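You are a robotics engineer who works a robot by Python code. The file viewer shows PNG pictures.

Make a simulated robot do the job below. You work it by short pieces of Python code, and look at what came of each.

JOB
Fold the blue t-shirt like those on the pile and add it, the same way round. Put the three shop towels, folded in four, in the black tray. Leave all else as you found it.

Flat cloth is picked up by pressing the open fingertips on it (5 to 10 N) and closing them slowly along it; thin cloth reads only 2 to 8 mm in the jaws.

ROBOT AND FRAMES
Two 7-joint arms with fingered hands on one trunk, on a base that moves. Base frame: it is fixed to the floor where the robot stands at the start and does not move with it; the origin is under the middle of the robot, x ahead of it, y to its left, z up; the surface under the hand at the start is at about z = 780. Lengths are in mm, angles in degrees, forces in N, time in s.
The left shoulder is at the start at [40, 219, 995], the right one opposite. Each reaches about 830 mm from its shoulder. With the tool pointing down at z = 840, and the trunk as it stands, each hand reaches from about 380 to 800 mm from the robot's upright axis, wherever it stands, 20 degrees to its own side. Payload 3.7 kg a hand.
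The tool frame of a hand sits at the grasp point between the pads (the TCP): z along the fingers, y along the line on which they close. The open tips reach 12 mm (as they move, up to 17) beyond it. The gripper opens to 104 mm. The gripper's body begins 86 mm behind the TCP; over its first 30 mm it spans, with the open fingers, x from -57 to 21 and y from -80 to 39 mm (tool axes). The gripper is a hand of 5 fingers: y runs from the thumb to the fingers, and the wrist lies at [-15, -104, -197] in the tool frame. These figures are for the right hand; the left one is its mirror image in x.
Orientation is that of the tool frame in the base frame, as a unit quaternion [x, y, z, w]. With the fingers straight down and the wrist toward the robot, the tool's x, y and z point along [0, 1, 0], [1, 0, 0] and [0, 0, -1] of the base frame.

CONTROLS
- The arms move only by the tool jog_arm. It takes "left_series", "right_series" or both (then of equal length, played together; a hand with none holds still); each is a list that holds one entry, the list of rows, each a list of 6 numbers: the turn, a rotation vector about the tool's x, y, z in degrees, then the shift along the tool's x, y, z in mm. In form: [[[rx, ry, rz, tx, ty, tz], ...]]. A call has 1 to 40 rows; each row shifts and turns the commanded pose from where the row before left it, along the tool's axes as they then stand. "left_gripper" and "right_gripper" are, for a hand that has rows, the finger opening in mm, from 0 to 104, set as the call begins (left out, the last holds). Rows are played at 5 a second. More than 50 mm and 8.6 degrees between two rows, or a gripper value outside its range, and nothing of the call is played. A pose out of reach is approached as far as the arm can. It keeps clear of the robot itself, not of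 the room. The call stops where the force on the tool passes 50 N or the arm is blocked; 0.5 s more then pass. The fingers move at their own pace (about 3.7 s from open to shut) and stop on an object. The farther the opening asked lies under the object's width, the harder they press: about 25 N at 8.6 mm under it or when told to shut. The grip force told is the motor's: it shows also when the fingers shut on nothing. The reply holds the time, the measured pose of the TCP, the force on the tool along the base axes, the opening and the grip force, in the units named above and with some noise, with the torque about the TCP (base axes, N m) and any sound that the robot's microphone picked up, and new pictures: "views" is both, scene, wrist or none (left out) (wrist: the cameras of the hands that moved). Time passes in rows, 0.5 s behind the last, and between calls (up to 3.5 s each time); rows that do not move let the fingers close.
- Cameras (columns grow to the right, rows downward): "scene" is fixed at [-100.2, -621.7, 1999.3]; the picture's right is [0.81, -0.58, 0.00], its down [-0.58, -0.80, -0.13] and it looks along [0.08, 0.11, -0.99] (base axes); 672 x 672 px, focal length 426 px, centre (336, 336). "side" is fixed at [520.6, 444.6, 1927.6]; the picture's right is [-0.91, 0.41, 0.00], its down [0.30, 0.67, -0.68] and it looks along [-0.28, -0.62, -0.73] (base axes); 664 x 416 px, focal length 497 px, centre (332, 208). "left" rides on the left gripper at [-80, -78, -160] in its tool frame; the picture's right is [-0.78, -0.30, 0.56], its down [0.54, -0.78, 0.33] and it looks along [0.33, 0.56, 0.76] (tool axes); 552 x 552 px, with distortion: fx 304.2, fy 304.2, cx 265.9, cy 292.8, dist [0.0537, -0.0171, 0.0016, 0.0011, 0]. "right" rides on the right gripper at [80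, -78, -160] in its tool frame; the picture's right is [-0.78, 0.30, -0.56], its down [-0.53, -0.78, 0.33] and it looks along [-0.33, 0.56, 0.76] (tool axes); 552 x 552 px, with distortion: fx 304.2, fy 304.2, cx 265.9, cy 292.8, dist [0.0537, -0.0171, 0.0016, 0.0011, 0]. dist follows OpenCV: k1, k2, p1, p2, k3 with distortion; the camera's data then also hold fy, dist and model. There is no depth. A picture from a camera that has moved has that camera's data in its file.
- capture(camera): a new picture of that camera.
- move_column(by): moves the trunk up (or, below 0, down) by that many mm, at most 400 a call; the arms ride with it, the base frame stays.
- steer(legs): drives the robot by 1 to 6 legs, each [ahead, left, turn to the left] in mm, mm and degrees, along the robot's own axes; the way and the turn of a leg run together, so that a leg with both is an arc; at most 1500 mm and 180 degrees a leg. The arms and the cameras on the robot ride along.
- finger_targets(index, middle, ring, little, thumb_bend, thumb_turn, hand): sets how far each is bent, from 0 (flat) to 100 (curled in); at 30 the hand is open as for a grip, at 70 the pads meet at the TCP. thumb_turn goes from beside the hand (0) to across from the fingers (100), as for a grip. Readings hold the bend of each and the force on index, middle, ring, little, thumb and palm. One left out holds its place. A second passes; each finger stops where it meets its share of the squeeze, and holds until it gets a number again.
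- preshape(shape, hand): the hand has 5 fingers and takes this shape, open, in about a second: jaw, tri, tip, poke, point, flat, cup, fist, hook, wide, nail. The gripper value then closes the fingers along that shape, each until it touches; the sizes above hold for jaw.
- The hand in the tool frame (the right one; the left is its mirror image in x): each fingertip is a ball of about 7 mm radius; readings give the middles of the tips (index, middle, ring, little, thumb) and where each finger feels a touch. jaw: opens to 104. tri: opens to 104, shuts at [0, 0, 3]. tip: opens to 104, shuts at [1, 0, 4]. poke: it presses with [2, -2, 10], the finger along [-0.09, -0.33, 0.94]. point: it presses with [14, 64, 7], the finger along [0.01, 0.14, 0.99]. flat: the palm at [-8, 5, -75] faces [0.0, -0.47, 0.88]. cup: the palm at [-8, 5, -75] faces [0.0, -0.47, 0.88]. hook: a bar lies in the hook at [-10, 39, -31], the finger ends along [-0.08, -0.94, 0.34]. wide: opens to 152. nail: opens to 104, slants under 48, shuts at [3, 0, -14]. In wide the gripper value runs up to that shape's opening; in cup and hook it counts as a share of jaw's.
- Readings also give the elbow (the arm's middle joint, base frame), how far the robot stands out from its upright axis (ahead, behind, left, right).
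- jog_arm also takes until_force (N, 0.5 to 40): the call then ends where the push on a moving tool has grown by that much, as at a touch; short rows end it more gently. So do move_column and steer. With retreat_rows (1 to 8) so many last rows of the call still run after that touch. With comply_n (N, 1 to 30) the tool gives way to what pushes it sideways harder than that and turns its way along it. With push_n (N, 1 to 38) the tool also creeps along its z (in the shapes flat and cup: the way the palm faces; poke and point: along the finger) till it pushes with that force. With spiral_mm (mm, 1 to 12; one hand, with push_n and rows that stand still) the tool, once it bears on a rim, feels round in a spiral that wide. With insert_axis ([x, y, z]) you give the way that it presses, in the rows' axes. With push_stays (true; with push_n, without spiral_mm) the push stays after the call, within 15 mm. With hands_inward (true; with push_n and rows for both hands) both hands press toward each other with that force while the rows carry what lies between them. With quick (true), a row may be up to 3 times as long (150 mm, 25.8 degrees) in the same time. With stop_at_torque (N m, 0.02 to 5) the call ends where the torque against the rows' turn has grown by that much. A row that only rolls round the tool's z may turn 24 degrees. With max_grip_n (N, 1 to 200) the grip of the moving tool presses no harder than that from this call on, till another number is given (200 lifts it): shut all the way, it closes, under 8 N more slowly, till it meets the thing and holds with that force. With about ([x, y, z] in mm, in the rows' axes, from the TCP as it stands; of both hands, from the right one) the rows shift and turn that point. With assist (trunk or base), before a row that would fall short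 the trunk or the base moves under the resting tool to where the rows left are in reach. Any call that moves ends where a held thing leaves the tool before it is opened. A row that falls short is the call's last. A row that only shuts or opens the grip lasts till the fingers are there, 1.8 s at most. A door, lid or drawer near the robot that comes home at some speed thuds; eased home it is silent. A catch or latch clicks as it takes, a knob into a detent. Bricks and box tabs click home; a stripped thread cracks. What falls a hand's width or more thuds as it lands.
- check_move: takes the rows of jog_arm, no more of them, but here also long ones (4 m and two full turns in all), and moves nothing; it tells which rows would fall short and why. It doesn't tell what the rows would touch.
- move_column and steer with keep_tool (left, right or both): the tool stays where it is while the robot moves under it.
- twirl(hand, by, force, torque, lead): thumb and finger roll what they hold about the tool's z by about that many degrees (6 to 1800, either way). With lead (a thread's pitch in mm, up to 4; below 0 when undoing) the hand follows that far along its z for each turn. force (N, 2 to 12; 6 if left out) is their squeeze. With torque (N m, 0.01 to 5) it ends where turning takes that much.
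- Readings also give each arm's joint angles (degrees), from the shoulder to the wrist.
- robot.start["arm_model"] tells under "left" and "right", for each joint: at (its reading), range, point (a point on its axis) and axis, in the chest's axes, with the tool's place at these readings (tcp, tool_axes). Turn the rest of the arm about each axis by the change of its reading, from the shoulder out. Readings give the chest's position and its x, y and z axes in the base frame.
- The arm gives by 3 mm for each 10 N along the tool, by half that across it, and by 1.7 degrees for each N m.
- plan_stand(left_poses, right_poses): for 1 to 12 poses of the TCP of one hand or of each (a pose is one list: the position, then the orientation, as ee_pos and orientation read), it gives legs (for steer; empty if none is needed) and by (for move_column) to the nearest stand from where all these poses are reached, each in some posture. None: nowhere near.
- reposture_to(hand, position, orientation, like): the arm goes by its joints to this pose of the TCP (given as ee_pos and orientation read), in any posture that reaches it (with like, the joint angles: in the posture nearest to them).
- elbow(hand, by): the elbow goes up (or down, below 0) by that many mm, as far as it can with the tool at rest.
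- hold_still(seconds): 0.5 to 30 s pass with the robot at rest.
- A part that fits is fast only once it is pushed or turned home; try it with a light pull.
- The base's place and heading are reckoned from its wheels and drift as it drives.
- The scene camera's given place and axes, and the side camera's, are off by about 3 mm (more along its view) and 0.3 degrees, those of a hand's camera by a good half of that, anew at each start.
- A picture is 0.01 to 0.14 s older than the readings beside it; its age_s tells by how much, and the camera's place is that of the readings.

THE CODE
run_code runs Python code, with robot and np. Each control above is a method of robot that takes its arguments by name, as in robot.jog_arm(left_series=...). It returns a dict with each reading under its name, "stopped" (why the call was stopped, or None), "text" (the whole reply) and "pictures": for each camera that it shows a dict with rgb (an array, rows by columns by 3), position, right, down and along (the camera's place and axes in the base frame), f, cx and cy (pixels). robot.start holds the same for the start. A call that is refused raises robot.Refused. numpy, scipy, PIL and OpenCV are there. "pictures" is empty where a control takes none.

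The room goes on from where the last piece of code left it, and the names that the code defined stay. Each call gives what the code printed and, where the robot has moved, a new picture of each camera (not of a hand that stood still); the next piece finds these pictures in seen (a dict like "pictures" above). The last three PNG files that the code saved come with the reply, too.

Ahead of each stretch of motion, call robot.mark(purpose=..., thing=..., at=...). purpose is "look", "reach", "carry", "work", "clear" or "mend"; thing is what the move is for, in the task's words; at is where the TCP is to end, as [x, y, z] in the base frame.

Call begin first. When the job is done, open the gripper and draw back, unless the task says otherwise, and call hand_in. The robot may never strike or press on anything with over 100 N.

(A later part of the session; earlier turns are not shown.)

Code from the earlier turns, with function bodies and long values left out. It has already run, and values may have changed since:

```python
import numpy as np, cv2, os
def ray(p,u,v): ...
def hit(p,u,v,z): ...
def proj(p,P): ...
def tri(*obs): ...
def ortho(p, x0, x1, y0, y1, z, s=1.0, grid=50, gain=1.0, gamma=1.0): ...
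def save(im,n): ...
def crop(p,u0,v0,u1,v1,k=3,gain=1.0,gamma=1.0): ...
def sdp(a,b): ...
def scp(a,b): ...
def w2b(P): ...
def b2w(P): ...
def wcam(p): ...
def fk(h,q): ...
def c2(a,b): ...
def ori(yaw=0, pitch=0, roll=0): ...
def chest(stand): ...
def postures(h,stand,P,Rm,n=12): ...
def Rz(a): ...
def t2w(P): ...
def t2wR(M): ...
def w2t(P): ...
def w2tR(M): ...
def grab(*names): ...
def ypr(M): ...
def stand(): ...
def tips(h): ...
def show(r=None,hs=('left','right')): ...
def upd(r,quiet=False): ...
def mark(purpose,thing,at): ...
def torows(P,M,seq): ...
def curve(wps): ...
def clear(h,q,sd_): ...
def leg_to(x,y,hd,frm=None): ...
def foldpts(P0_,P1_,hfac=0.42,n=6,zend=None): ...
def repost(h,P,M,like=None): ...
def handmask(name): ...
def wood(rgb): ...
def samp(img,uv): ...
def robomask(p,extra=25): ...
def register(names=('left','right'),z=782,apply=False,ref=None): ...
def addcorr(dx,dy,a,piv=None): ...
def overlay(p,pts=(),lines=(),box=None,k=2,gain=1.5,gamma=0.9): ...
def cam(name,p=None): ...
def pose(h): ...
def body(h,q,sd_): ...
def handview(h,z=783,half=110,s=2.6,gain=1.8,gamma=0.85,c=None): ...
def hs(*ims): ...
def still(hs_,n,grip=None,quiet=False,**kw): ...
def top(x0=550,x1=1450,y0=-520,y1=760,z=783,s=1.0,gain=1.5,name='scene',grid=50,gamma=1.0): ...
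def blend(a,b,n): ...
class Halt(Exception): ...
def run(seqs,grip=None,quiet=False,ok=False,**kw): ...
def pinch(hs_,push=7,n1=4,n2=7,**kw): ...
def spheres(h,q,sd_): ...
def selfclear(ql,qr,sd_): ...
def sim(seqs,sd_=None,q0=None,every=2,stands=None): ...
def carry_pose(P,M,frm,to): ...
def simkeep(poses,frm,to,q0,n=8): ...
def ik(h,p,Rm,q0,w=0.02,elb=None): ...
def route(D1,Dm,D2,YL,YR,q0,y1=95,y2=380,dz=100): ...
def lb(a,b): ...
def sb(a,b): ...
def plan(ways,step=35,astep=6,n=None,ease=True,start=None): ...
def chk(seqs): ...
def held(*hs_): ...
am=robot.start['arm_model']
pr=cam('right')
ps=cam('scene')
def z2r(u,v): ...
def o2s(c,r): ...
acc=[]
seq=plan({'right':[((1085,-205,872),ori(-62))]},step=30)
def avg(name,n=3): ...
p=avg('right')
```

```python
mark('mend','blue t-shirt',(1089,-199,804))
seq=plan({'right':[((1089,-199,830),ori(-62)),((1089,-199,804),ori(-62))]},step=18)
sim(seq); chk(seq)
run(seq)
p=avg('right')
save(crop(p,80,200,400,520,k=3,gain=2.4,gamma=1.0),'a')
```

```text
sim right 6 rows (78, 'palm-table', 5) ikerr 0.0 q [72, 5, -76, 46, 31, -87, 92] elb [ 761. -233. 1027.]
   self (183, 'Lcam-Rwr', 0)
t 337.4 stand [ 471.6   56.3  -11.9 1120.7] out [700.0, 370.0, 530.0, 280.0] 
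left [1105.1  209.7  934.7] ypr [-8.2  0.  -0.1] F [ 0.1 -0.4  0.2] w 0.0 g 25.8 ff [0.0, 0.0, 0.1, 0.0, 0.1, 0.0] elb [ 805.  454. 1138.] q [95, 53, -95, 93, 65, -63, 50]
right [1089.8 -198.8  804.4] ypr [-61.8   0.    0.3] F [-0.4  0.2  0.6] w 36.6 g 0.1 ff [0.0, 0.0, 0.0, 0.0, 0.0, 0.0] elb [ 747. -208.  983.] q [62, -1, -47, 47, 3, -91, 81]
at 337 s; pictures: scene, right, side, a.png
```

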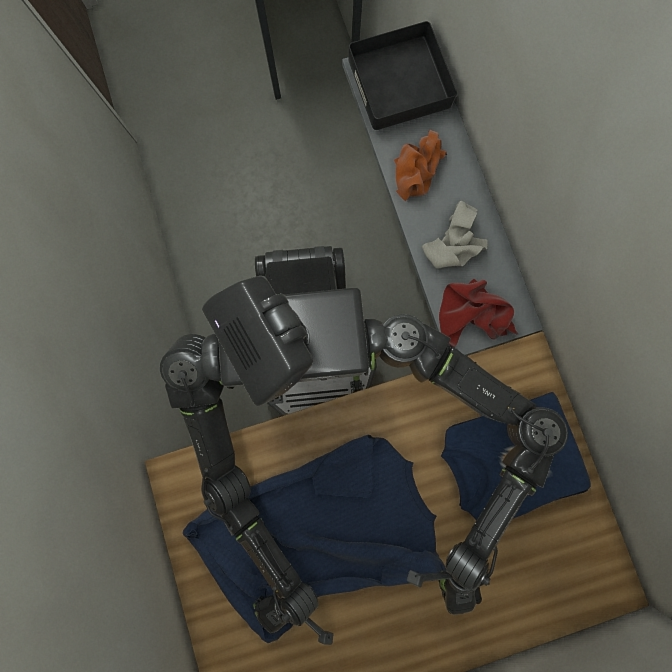

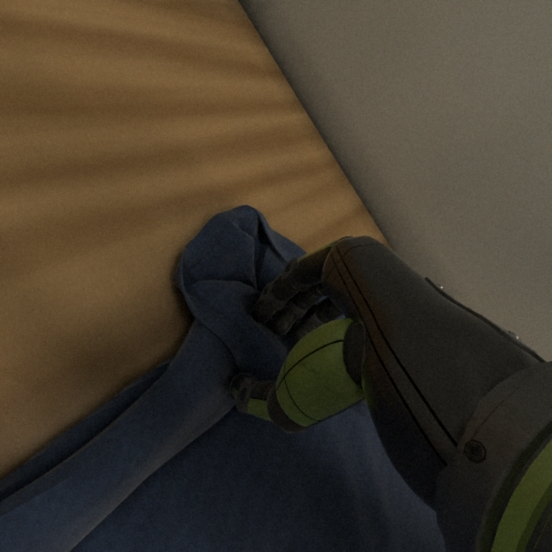

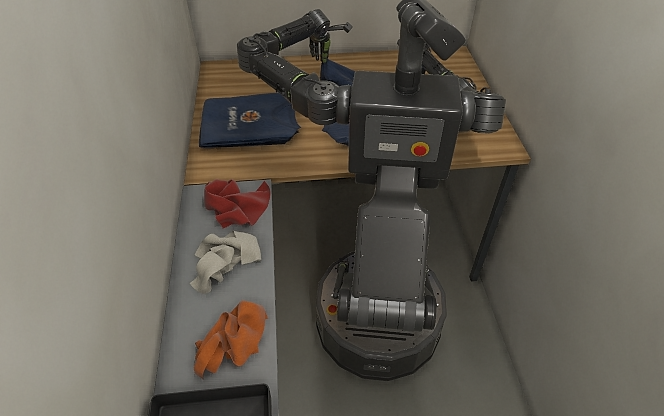

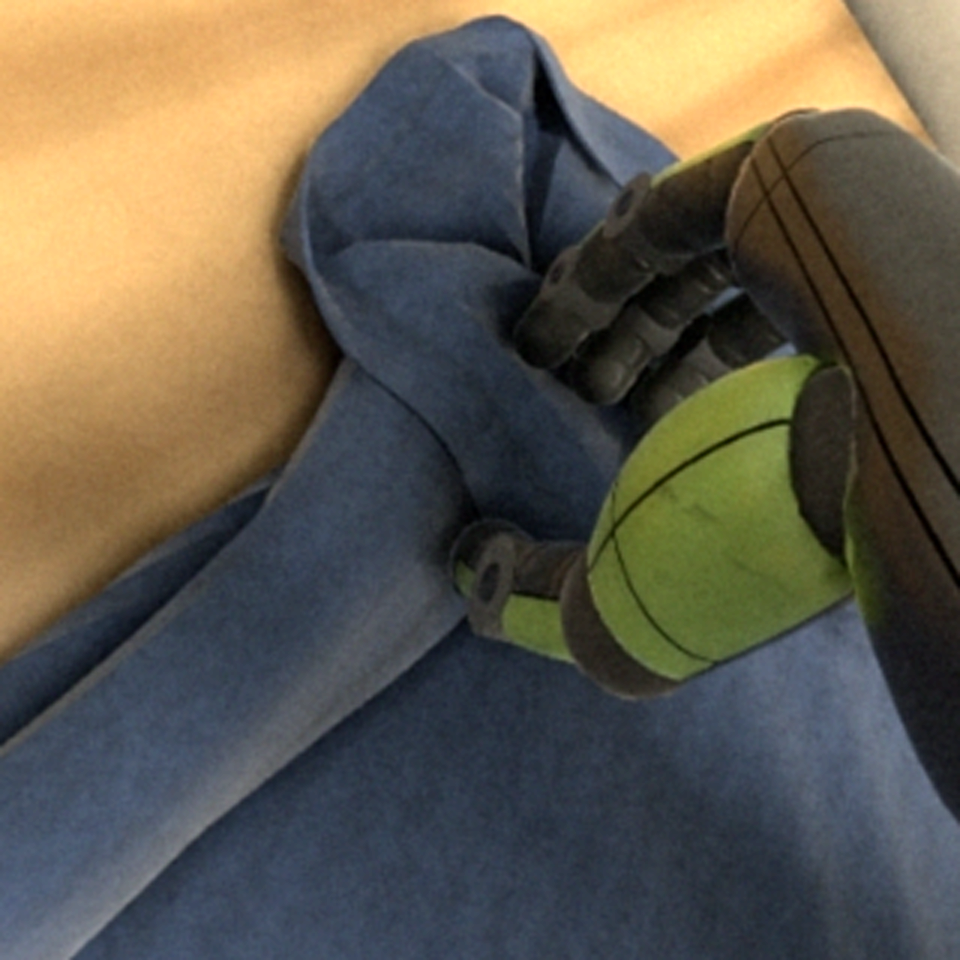

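```python
still(['right'],8,grip={'right':0})
print(held('right'))
run(plan({'right':[((1088,-212,842),ori(-62))]},step=12))
print(held('right'))
p=avg('right')
save(crop(p,50,170,400,520,k=3,gain=2.4,gamma=1.0),'a')
```

```text
t 340.7 stand [ 471.6   56.3  -11.9 1120.7] out [700.0, 370.0, 530.0, 280.0] 
left [1105.1  209.6  934.6] ypr [-8.2  0.  -0.1] F [ 0.1 -0.3  0.2] w 0.0 g 25.0 ff [0.0, 0.0, 0.0, 0.0, 0.1, 0.0] elb [ 805.  454. 1138.] q [95, 53, -95, 93, 65, -63, 50]
right [1089.8 -198.9  804.8] ypr [-61.8   0.    0.3] F [-0.5  0.4  1.2] w 0.0 g 25.3 ff [0.1, 0.1, 0.0, 0.1, 0.0, 0.0] elb [ 747. -208.  984.] q [62, -1, -47, 47, 3, -91, 81]
True
t 342.3 stand [ 471.6   56.3  -11.9 1120.7] out [700.0, 370.0, 530.0, 290.0] 
left [1105.3  210.1  934.5] ypr [-8.2  0.  -0.1] F [ 0.1 -0.5  0.2] w 0.0 g 24.6 ff [0.0, 0.0, 0.0, 0.0, 0.1, 0.0] elb [ 805.  454. 1138.] q [95, 53, -95, 93, 65, -63, 50]
right [1087.7 -212.7  841.1] ypr [-62.2   0.1  -0.2] F [-0.5  0.6 -0.5] w 0.0 g 24.8 ff [0.0, 0.1, 0.1, 0.1, 0.1, 0.0] elb [ 750. -221.  994.] q [64, 1, -45, 51, 4, -96, 78]
True
at 343 s; pictures: scene, right, side, a.png
```

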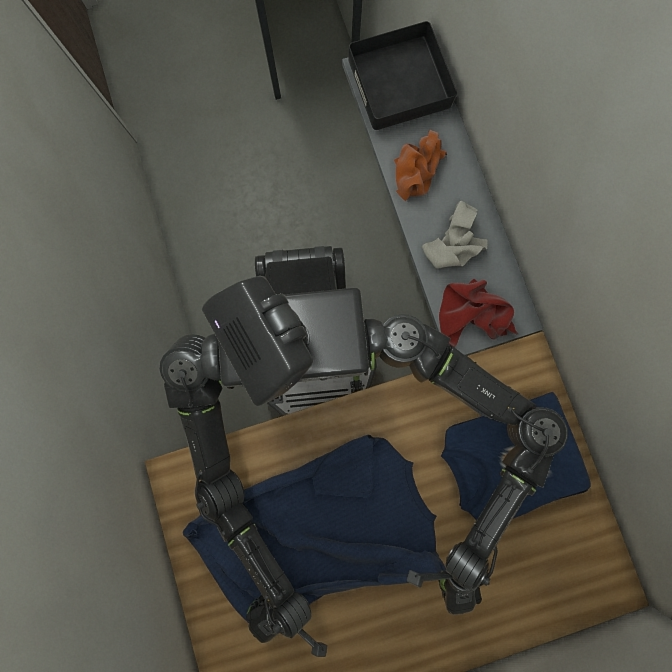

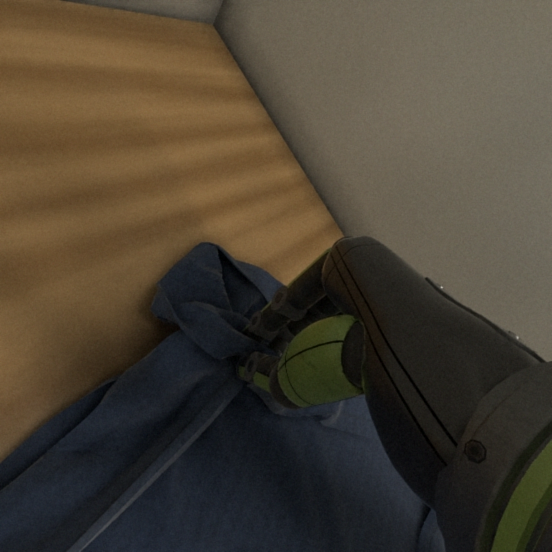

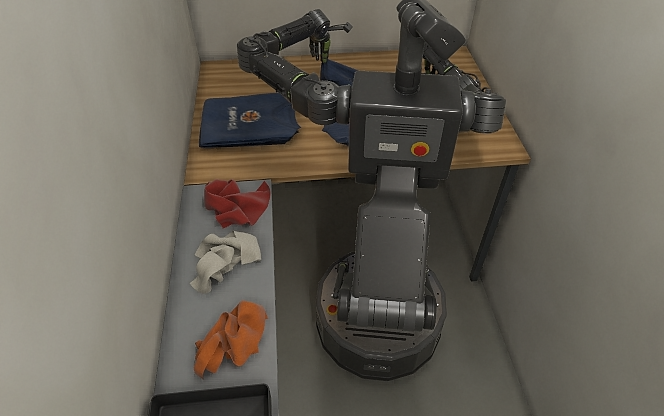

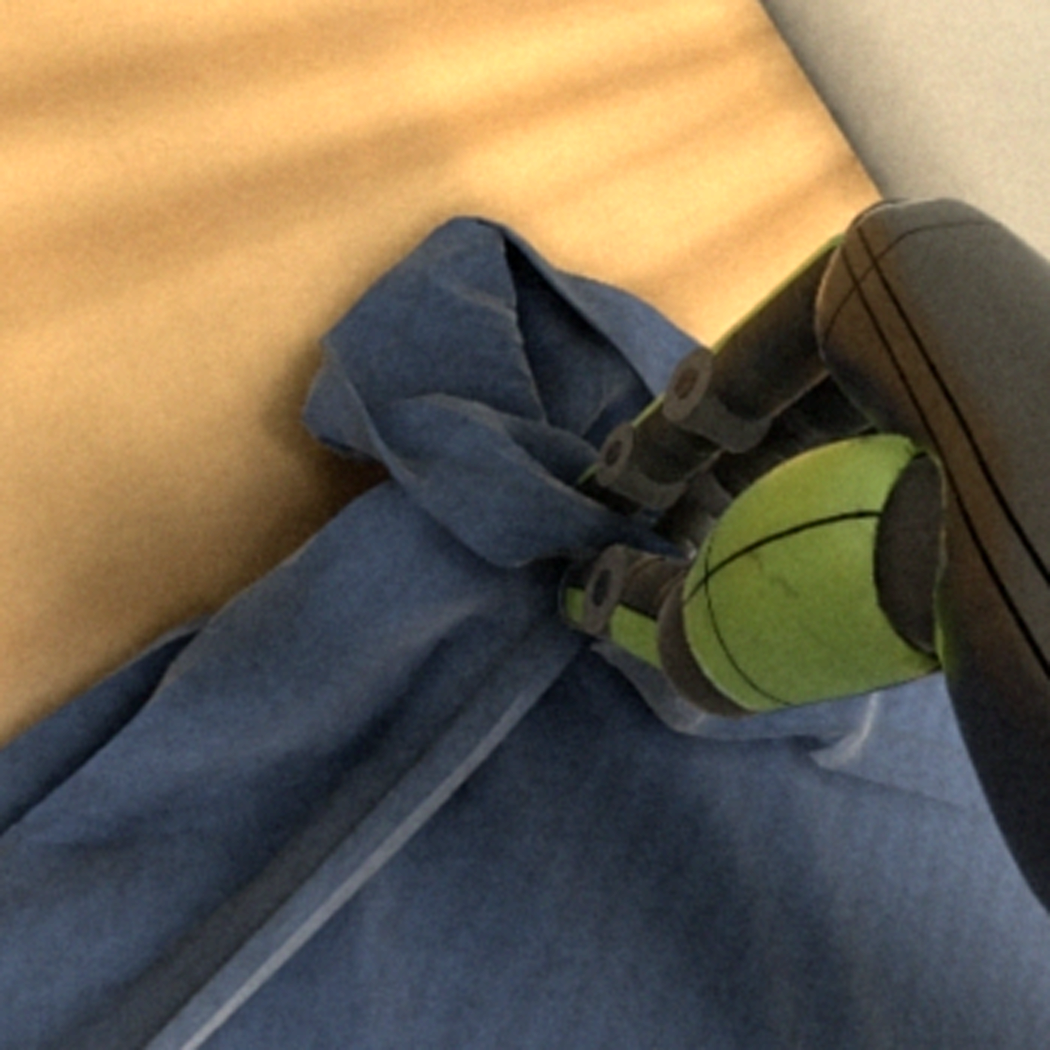

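```python
mark('mend','blue t-shirt',(1100,-375,803))
seq=plan({'right':[((1097,-245,822),ori(-70)),((1100,-262,803),ori(-75))],'left':[((1108,185,930),ori(-8)),((1110,172,925),ori(-8))]},step=15)
sim(seq); chk(seq)
run(seq)
p=avg('right')
save(crop(p,50,170,400,520,k=2.5,gain=2.4,gamma=1.0),'a')
seq=plan({'right':[((1100,-365,803),ori(-75))]},step=12)
sim(seq)
```

```text
sim right 6 rows (77, 'palm-table', 5) ikerr 0.1 q [75, -1, -75, 23, 33, -82, 92] elb [ 772. -204. 1046.]
sim left 6 rows (199, 'palm-table', 5) ikerr 0.0 q [94, 46, -96, 90, 63, -64, 55] elb [ 828.  428. 1135.]
   self (183, 'Relb-chest', 0)
t 344.2 stand [ 471.6   56.3  -11.9 1120.7] out [720.0, 370.0, 510.0, 280.0] 
left [1110.3  171.4  925.2] ypr [-8.1  0.  -0.1] F [-0.4 -0.2  0.1] w 0.0 g 25.3 ff [0.0, 0.0, 0.0, 0.1, 0.0, 0.0] elb [ 824.  427. 1135.] q [94, 48, -95, 91, 63, -64, 54]
right [1100.5 -261.2  803.8] ypr [-75.1  -0.2   0.2] F [-0.4  0.9  1.7] w 0.0 g 24.8 ff [0.0, 0.0, 0.0, 0.0, 0.0, 0.0] elb [ 766. -199. 1029.] q [71, -4, -49, 24, 8, -85, 87]
sim right 11 rows (48, 'lf-Rwall', 10) ikerr 2.4 q [78, 2, -74, 8, 36, -69, 79] elb [ 773. -218. 1058.]
   self (182, 'Relb-chest', 0)
at 345 s; pictures: scene, right, left, side, a.png
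```

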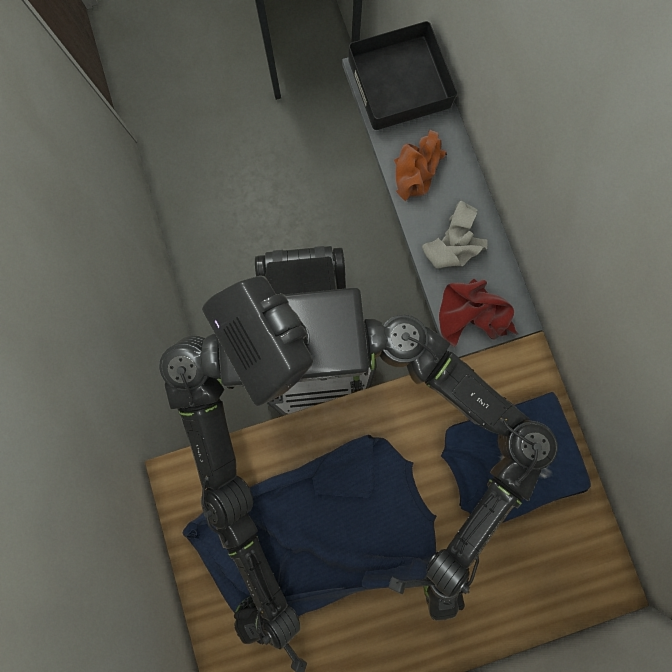

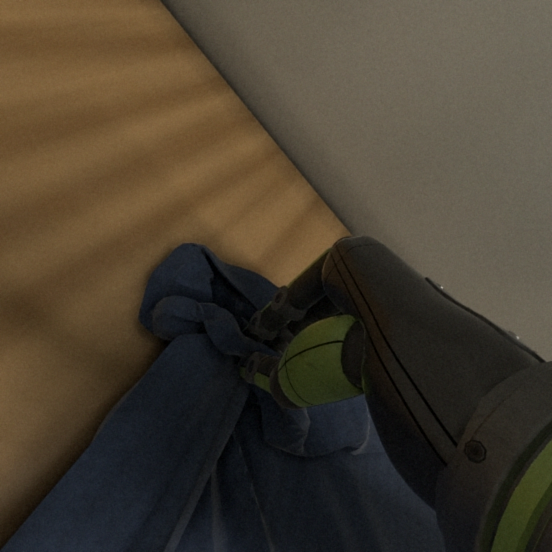

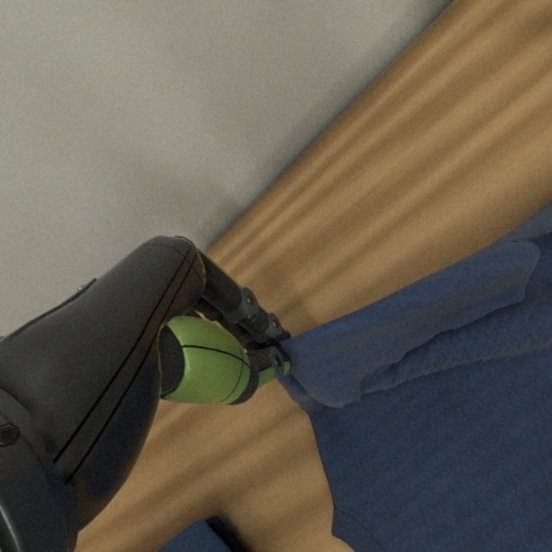

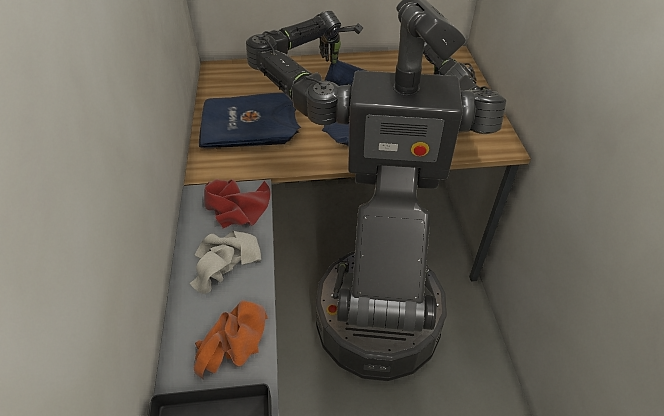

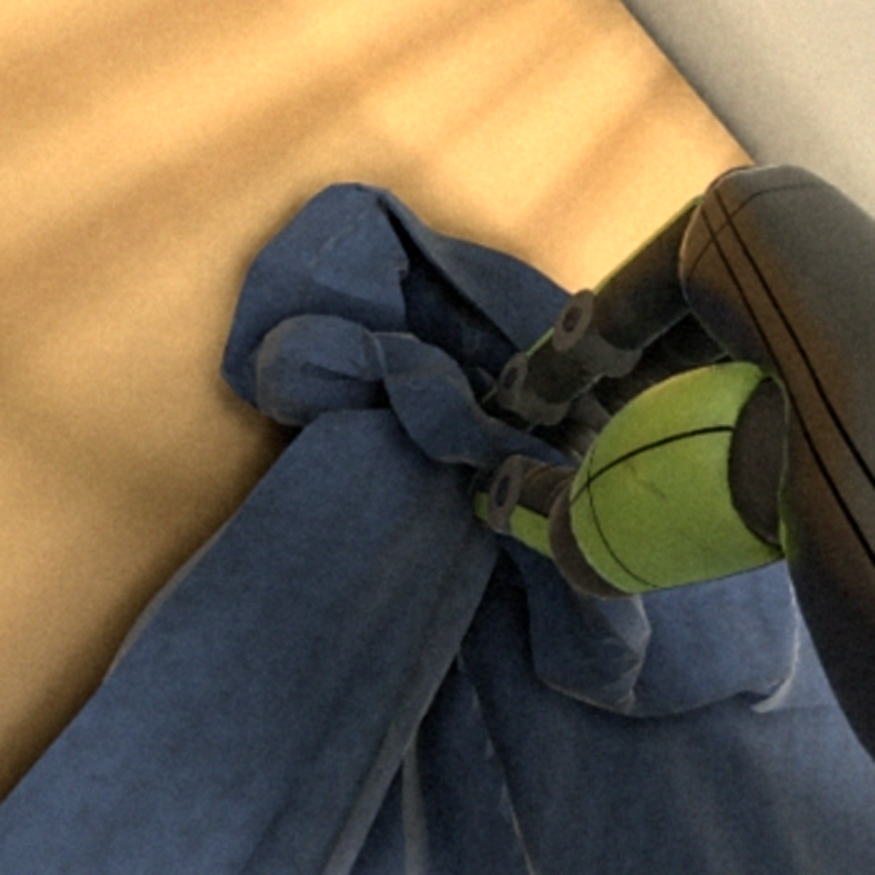

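```python
still(['right'],3,grip={'right':20},quiet=True)
seq=plan({'right':[((1094,-320,803),ori(-66)),((1086,-372,802),ori(-56))]},step=12)
sim(seq); chk(seq)
run(seq)
p=avg('right')
save(crop(p,50,170,400,520,k=2.5,gain=2.4,gamma=1.0),'a')
```

```text
sim right 12 rows (31, 'lf-Rwall', 11) ikerr 0.0 q [69, 21, -66, 46, 30, -73, 71] elb [ 724. -319. 1021.]
   self (183, 'Relb-chest', 0)
t 350.9 stand [ 471.6   56.3  -11.9 1120.4] out [730.0, 370.0, 510.0, 380.0] 
left [1110.4  170.9  925.2] ypr [-8.2  0.  -0.1] F [-0.4  0.1  0.1] w 0.0 g 24.7 ff [0.0, 0.0, 0.0, 0.0, 0.0, 0.0] elb [ 823.  428. 1134.] q [94, 48, -95, 91, 63, -64, 54]
right [1086.1 -372.   802.7] ypr [-56.1   0.1  -0.1] F [-0.3  0.   0. ] w 22.6 g 0.1 ff [0.0, 0.0, 0.0, 0.0, 0.0, 0.0] elb [ 720. -309.  997.] q [64, 18, -49, 47, 17, -77, 66]
at 351 s; pictures: scene, right, side, a.png
```

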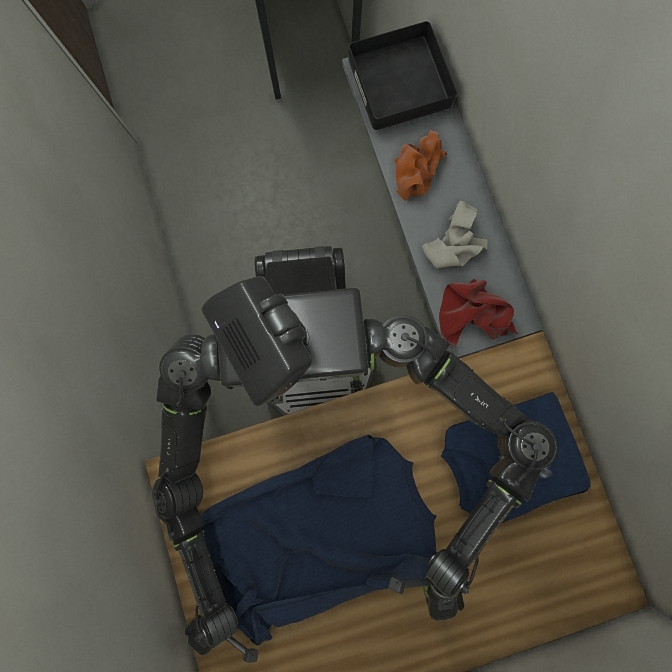

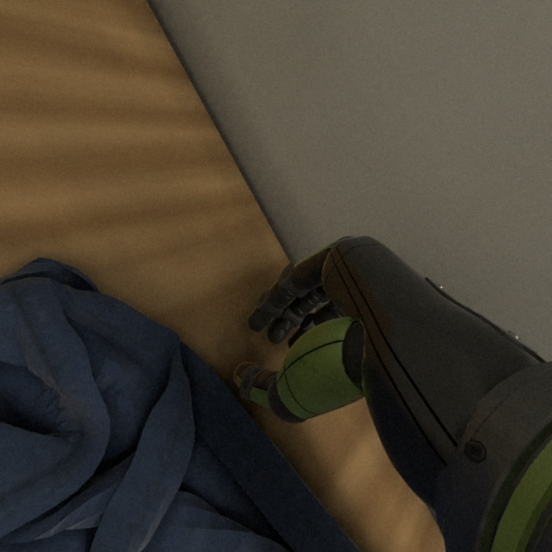

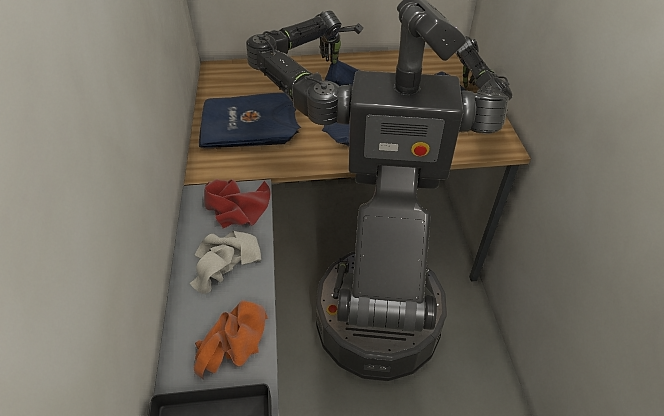

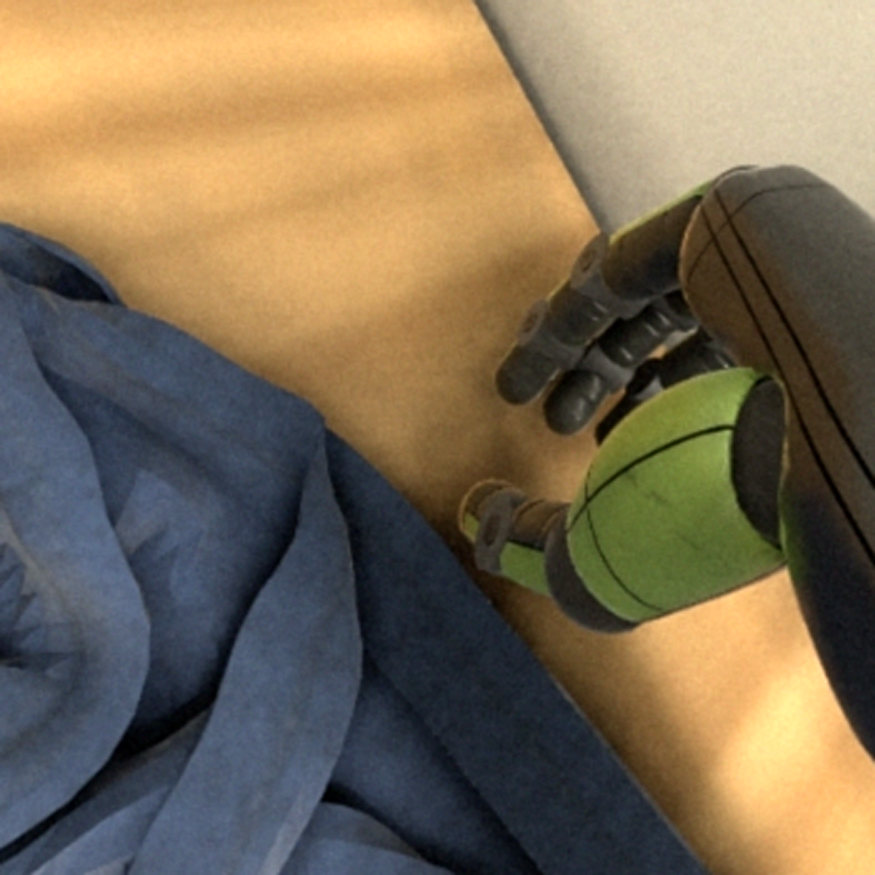

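```python
ps=avg('scene')
save(ortho(ps,750,1250,-450,-50,792,s=2.2,grid=50,gain=2.4),'a')
save(crop(p,0,200,352,552,k=3,gain=2.6,gamma=1.0),'b')
save(ortho(p,980,1220,-420,-240,797,s=4,grid=20,gain=2.6),'c')
```

```text
at 351 s; pictures: a.png, b.png, c.png
```

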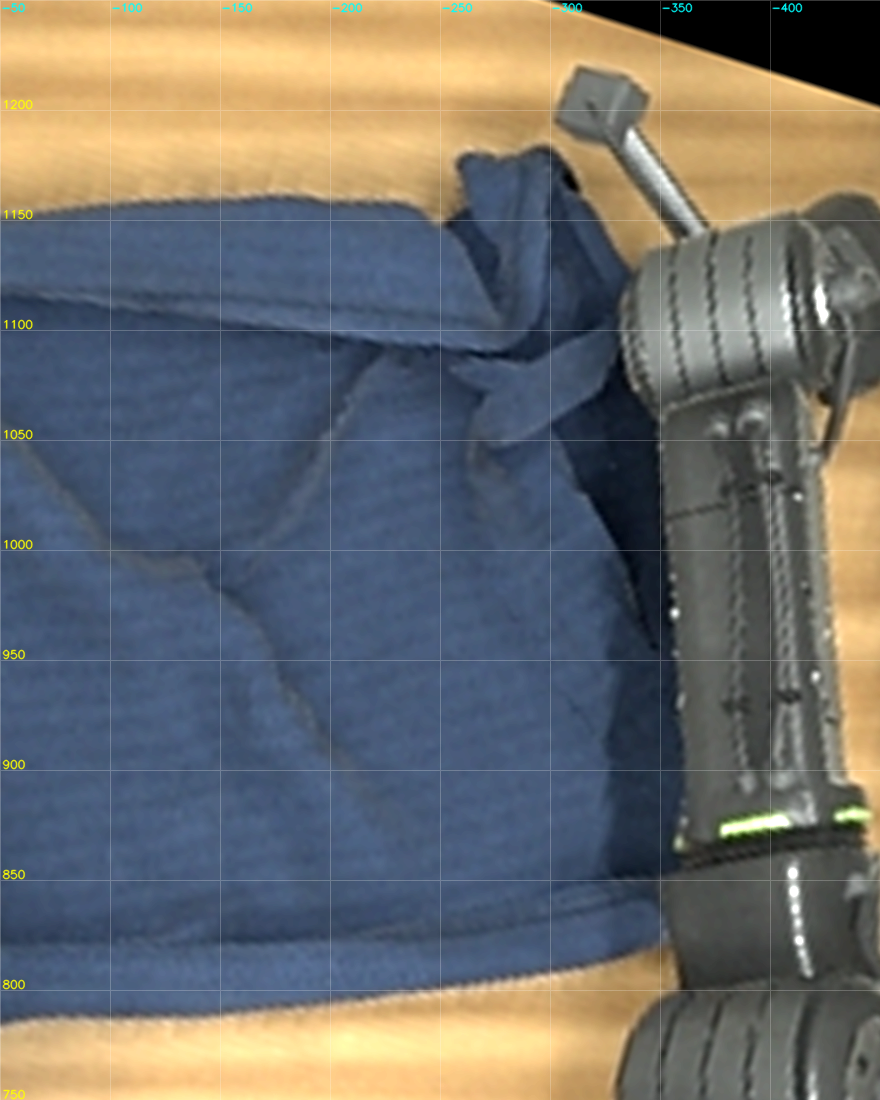

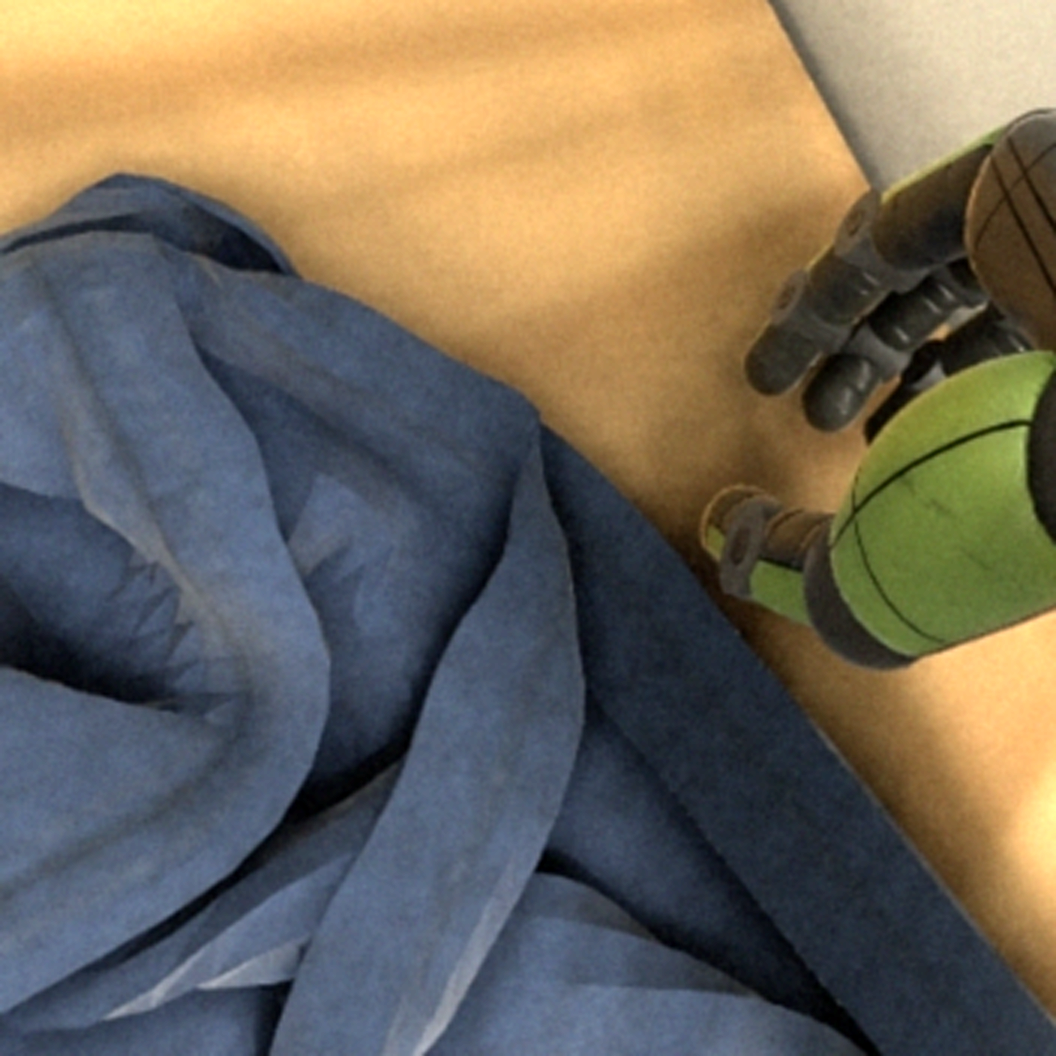

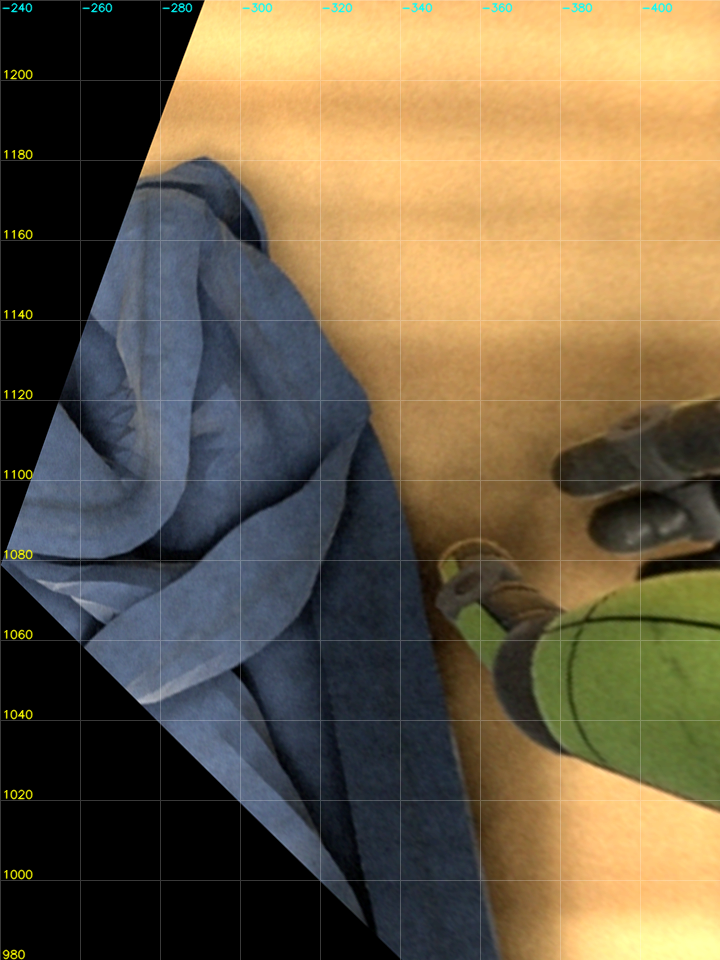

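```python
mark('mend','blue t-shirt',(1160,-285,875))
seq=plan({'right':[((1088,-358,850),ori(-48)),((1100,-280,880),ori(-12))]},step=30)
sim(seq); chk(seq)
run(seq,grip={'right':34},quiet=True)
upd(robot.steer(legs=[leg_to(528,48,-12)],keep_tool='left'))
print(held('left'))
p=avg('right')
save(top(650,1350,-500,330,z=785,s=1.3,gain=1.9),'a')
save(crop(p,0,200,352,552,k=3,gain=2.4,gamma=1.0),'b')
save(ortho(p,1020,1240,-380,-200,800,s=4,grid=20,gain=2.4),'c')
```

```text
sim right 10 rows (34, 'lf-Rwall', 0) ikerr 0.0 q [66, 23, -48, 63, 38, -72, 27] elb [ 715. -328. 1011.]
   self (205, 'Relb-chest', 0)
t 355.9 stand [ 527.7   43.   -12.2 1123. ] out [750.0, 370.0, 540.0, 410.0] 
left [1111.4  170.6  925.4] ypr [-7.9  0.  -0.1] F [ 0.2 -0.3 -0.2] w 0.0 g 25.3 ff [0.0, 0.0, 0.0, 0.0, 0.0, 0.0] elb [ 859.  450. 1138.] q [95, 55, -96, 106, 60, -68, 63]
right [1156.  -289.7  879.5] ypr [-11.8  -0.3   0.1] F [-0.   0.1  0.1] w 35.9 g 0.2 ff [0.1, 0.0, 0.1, 0.1, 0.0, 0.0] elb [ 769. -342. 1012.] q [66, 22, -48, 64, 38, -72, 28]
True
at 356 s; pictures: scene, right, side, a.png, b.png, c.png
```

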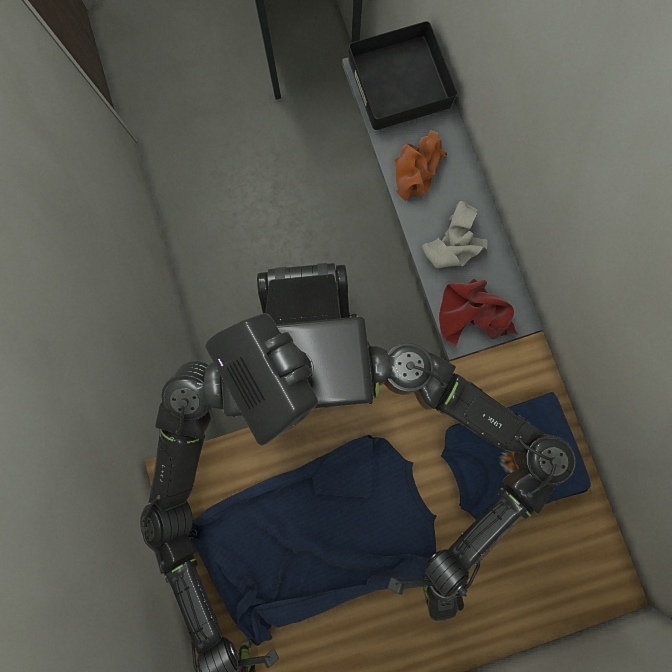

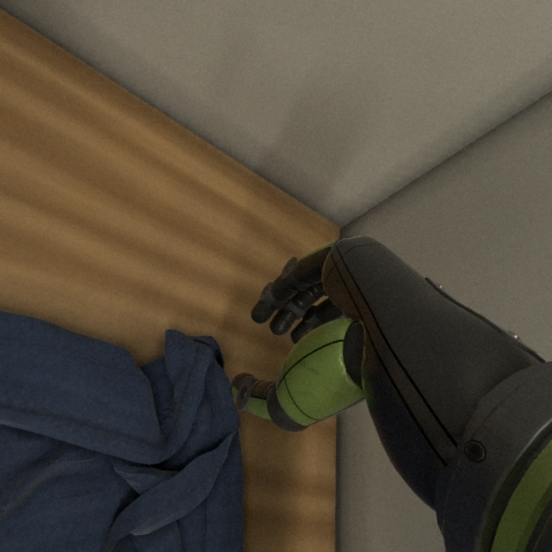

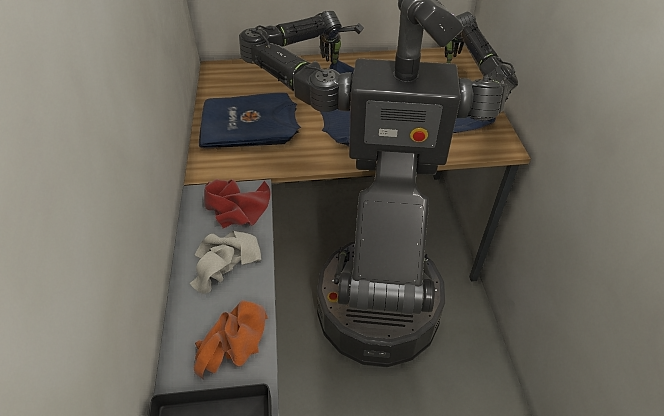

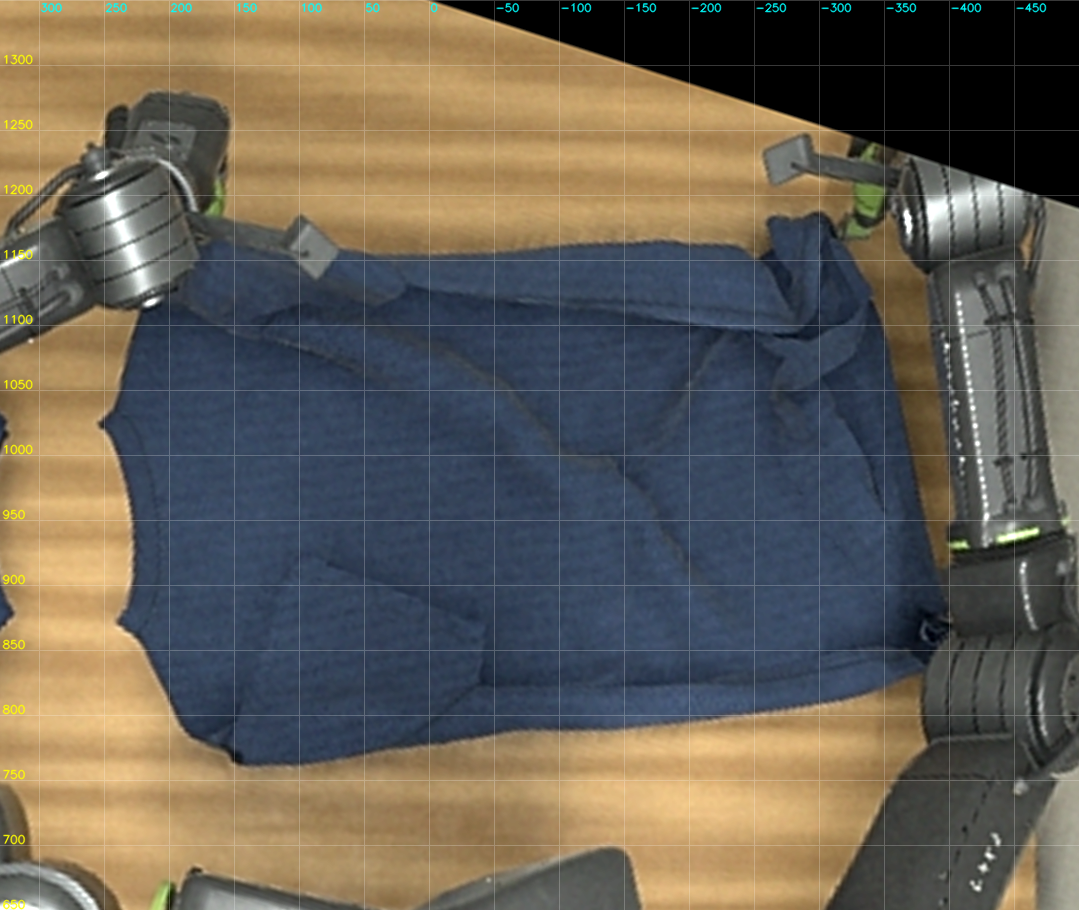

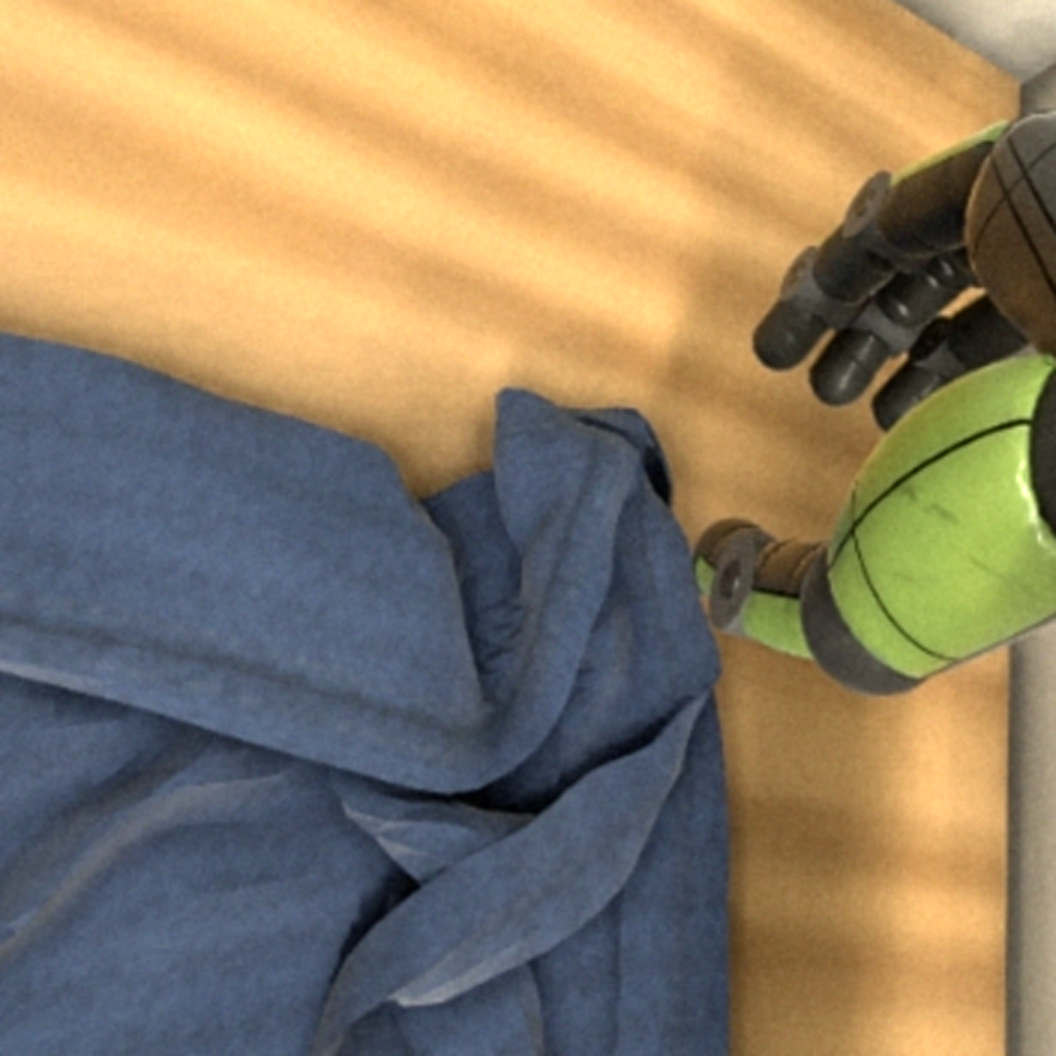

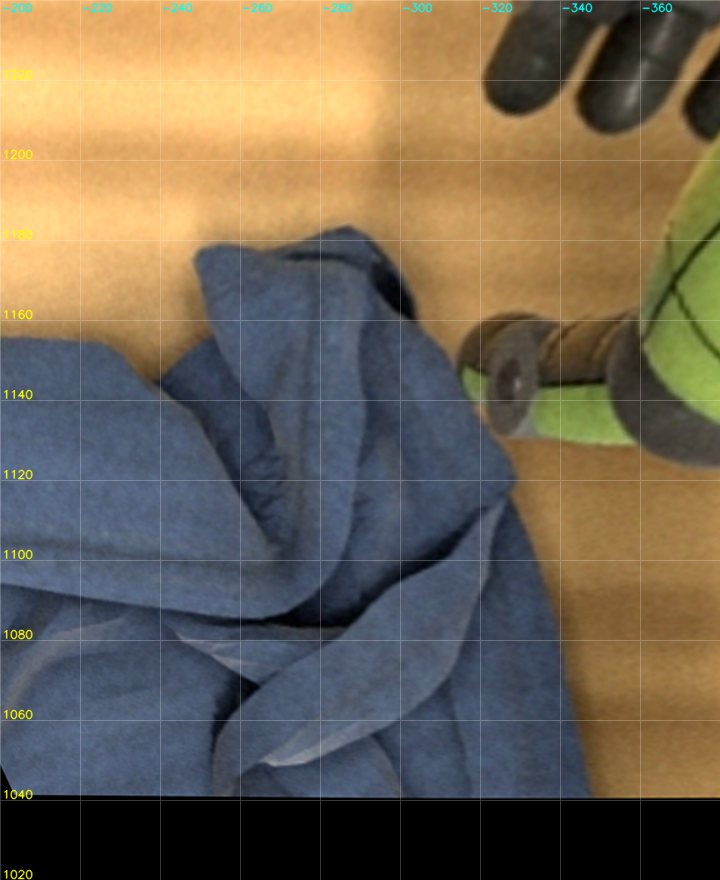

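```python
mark('mend','blue t-shirt',(1163,-278,808))
seq=plan({'right':[((1163,-278,835),ori(-8)),((1163,-278,808),ori(-8))]},step=20)
sim(seq); chk(seq)
run(seq,grip={'right':38})
p0=p
p=avg('right')
save(crop(p,80,200,400,520,k=3,gain=2.4,gamma=1.0),'a')
```

```text
sim right 6 rows (59, 'elb-Rwall', 0) ikerr 0.0 q [61, 19, -50, 55, 37, -61, 23] elb [ 769. -322.  988.]
   self (198, 'Relb-chest', 5)
t 357.5 stand [ 527.7   43.   -12.2 1123. ] out [750.0, 370.0, 540.0, 390.0] 
left [1111.1  170.8  925.7] ypr [-7.9  0.  -0.1] F [ 0.1 -0.4  0. ] w 0.0 g 24.6 ff [0.0, 0.1, 0.0, 0.0, 0.0, 0.1] elb [ 859.  450. 1138.] q [95, 55, -96, 106, 60, -68, 63]
right [1163.  -278.3  807.9] ypr [-7.9 -0.2 -0.2] F [-0.4  0.1 -0.1] w 39.2 g 0.0 ff [0.0, 0.0, 0.1, 0.0, 0.1, 0.0] elb [ 767. -325.  986.] q [61, 19, -49, 56, 37, -62, 23]
at 358 s; pictures: scene, right, side, a.png
```

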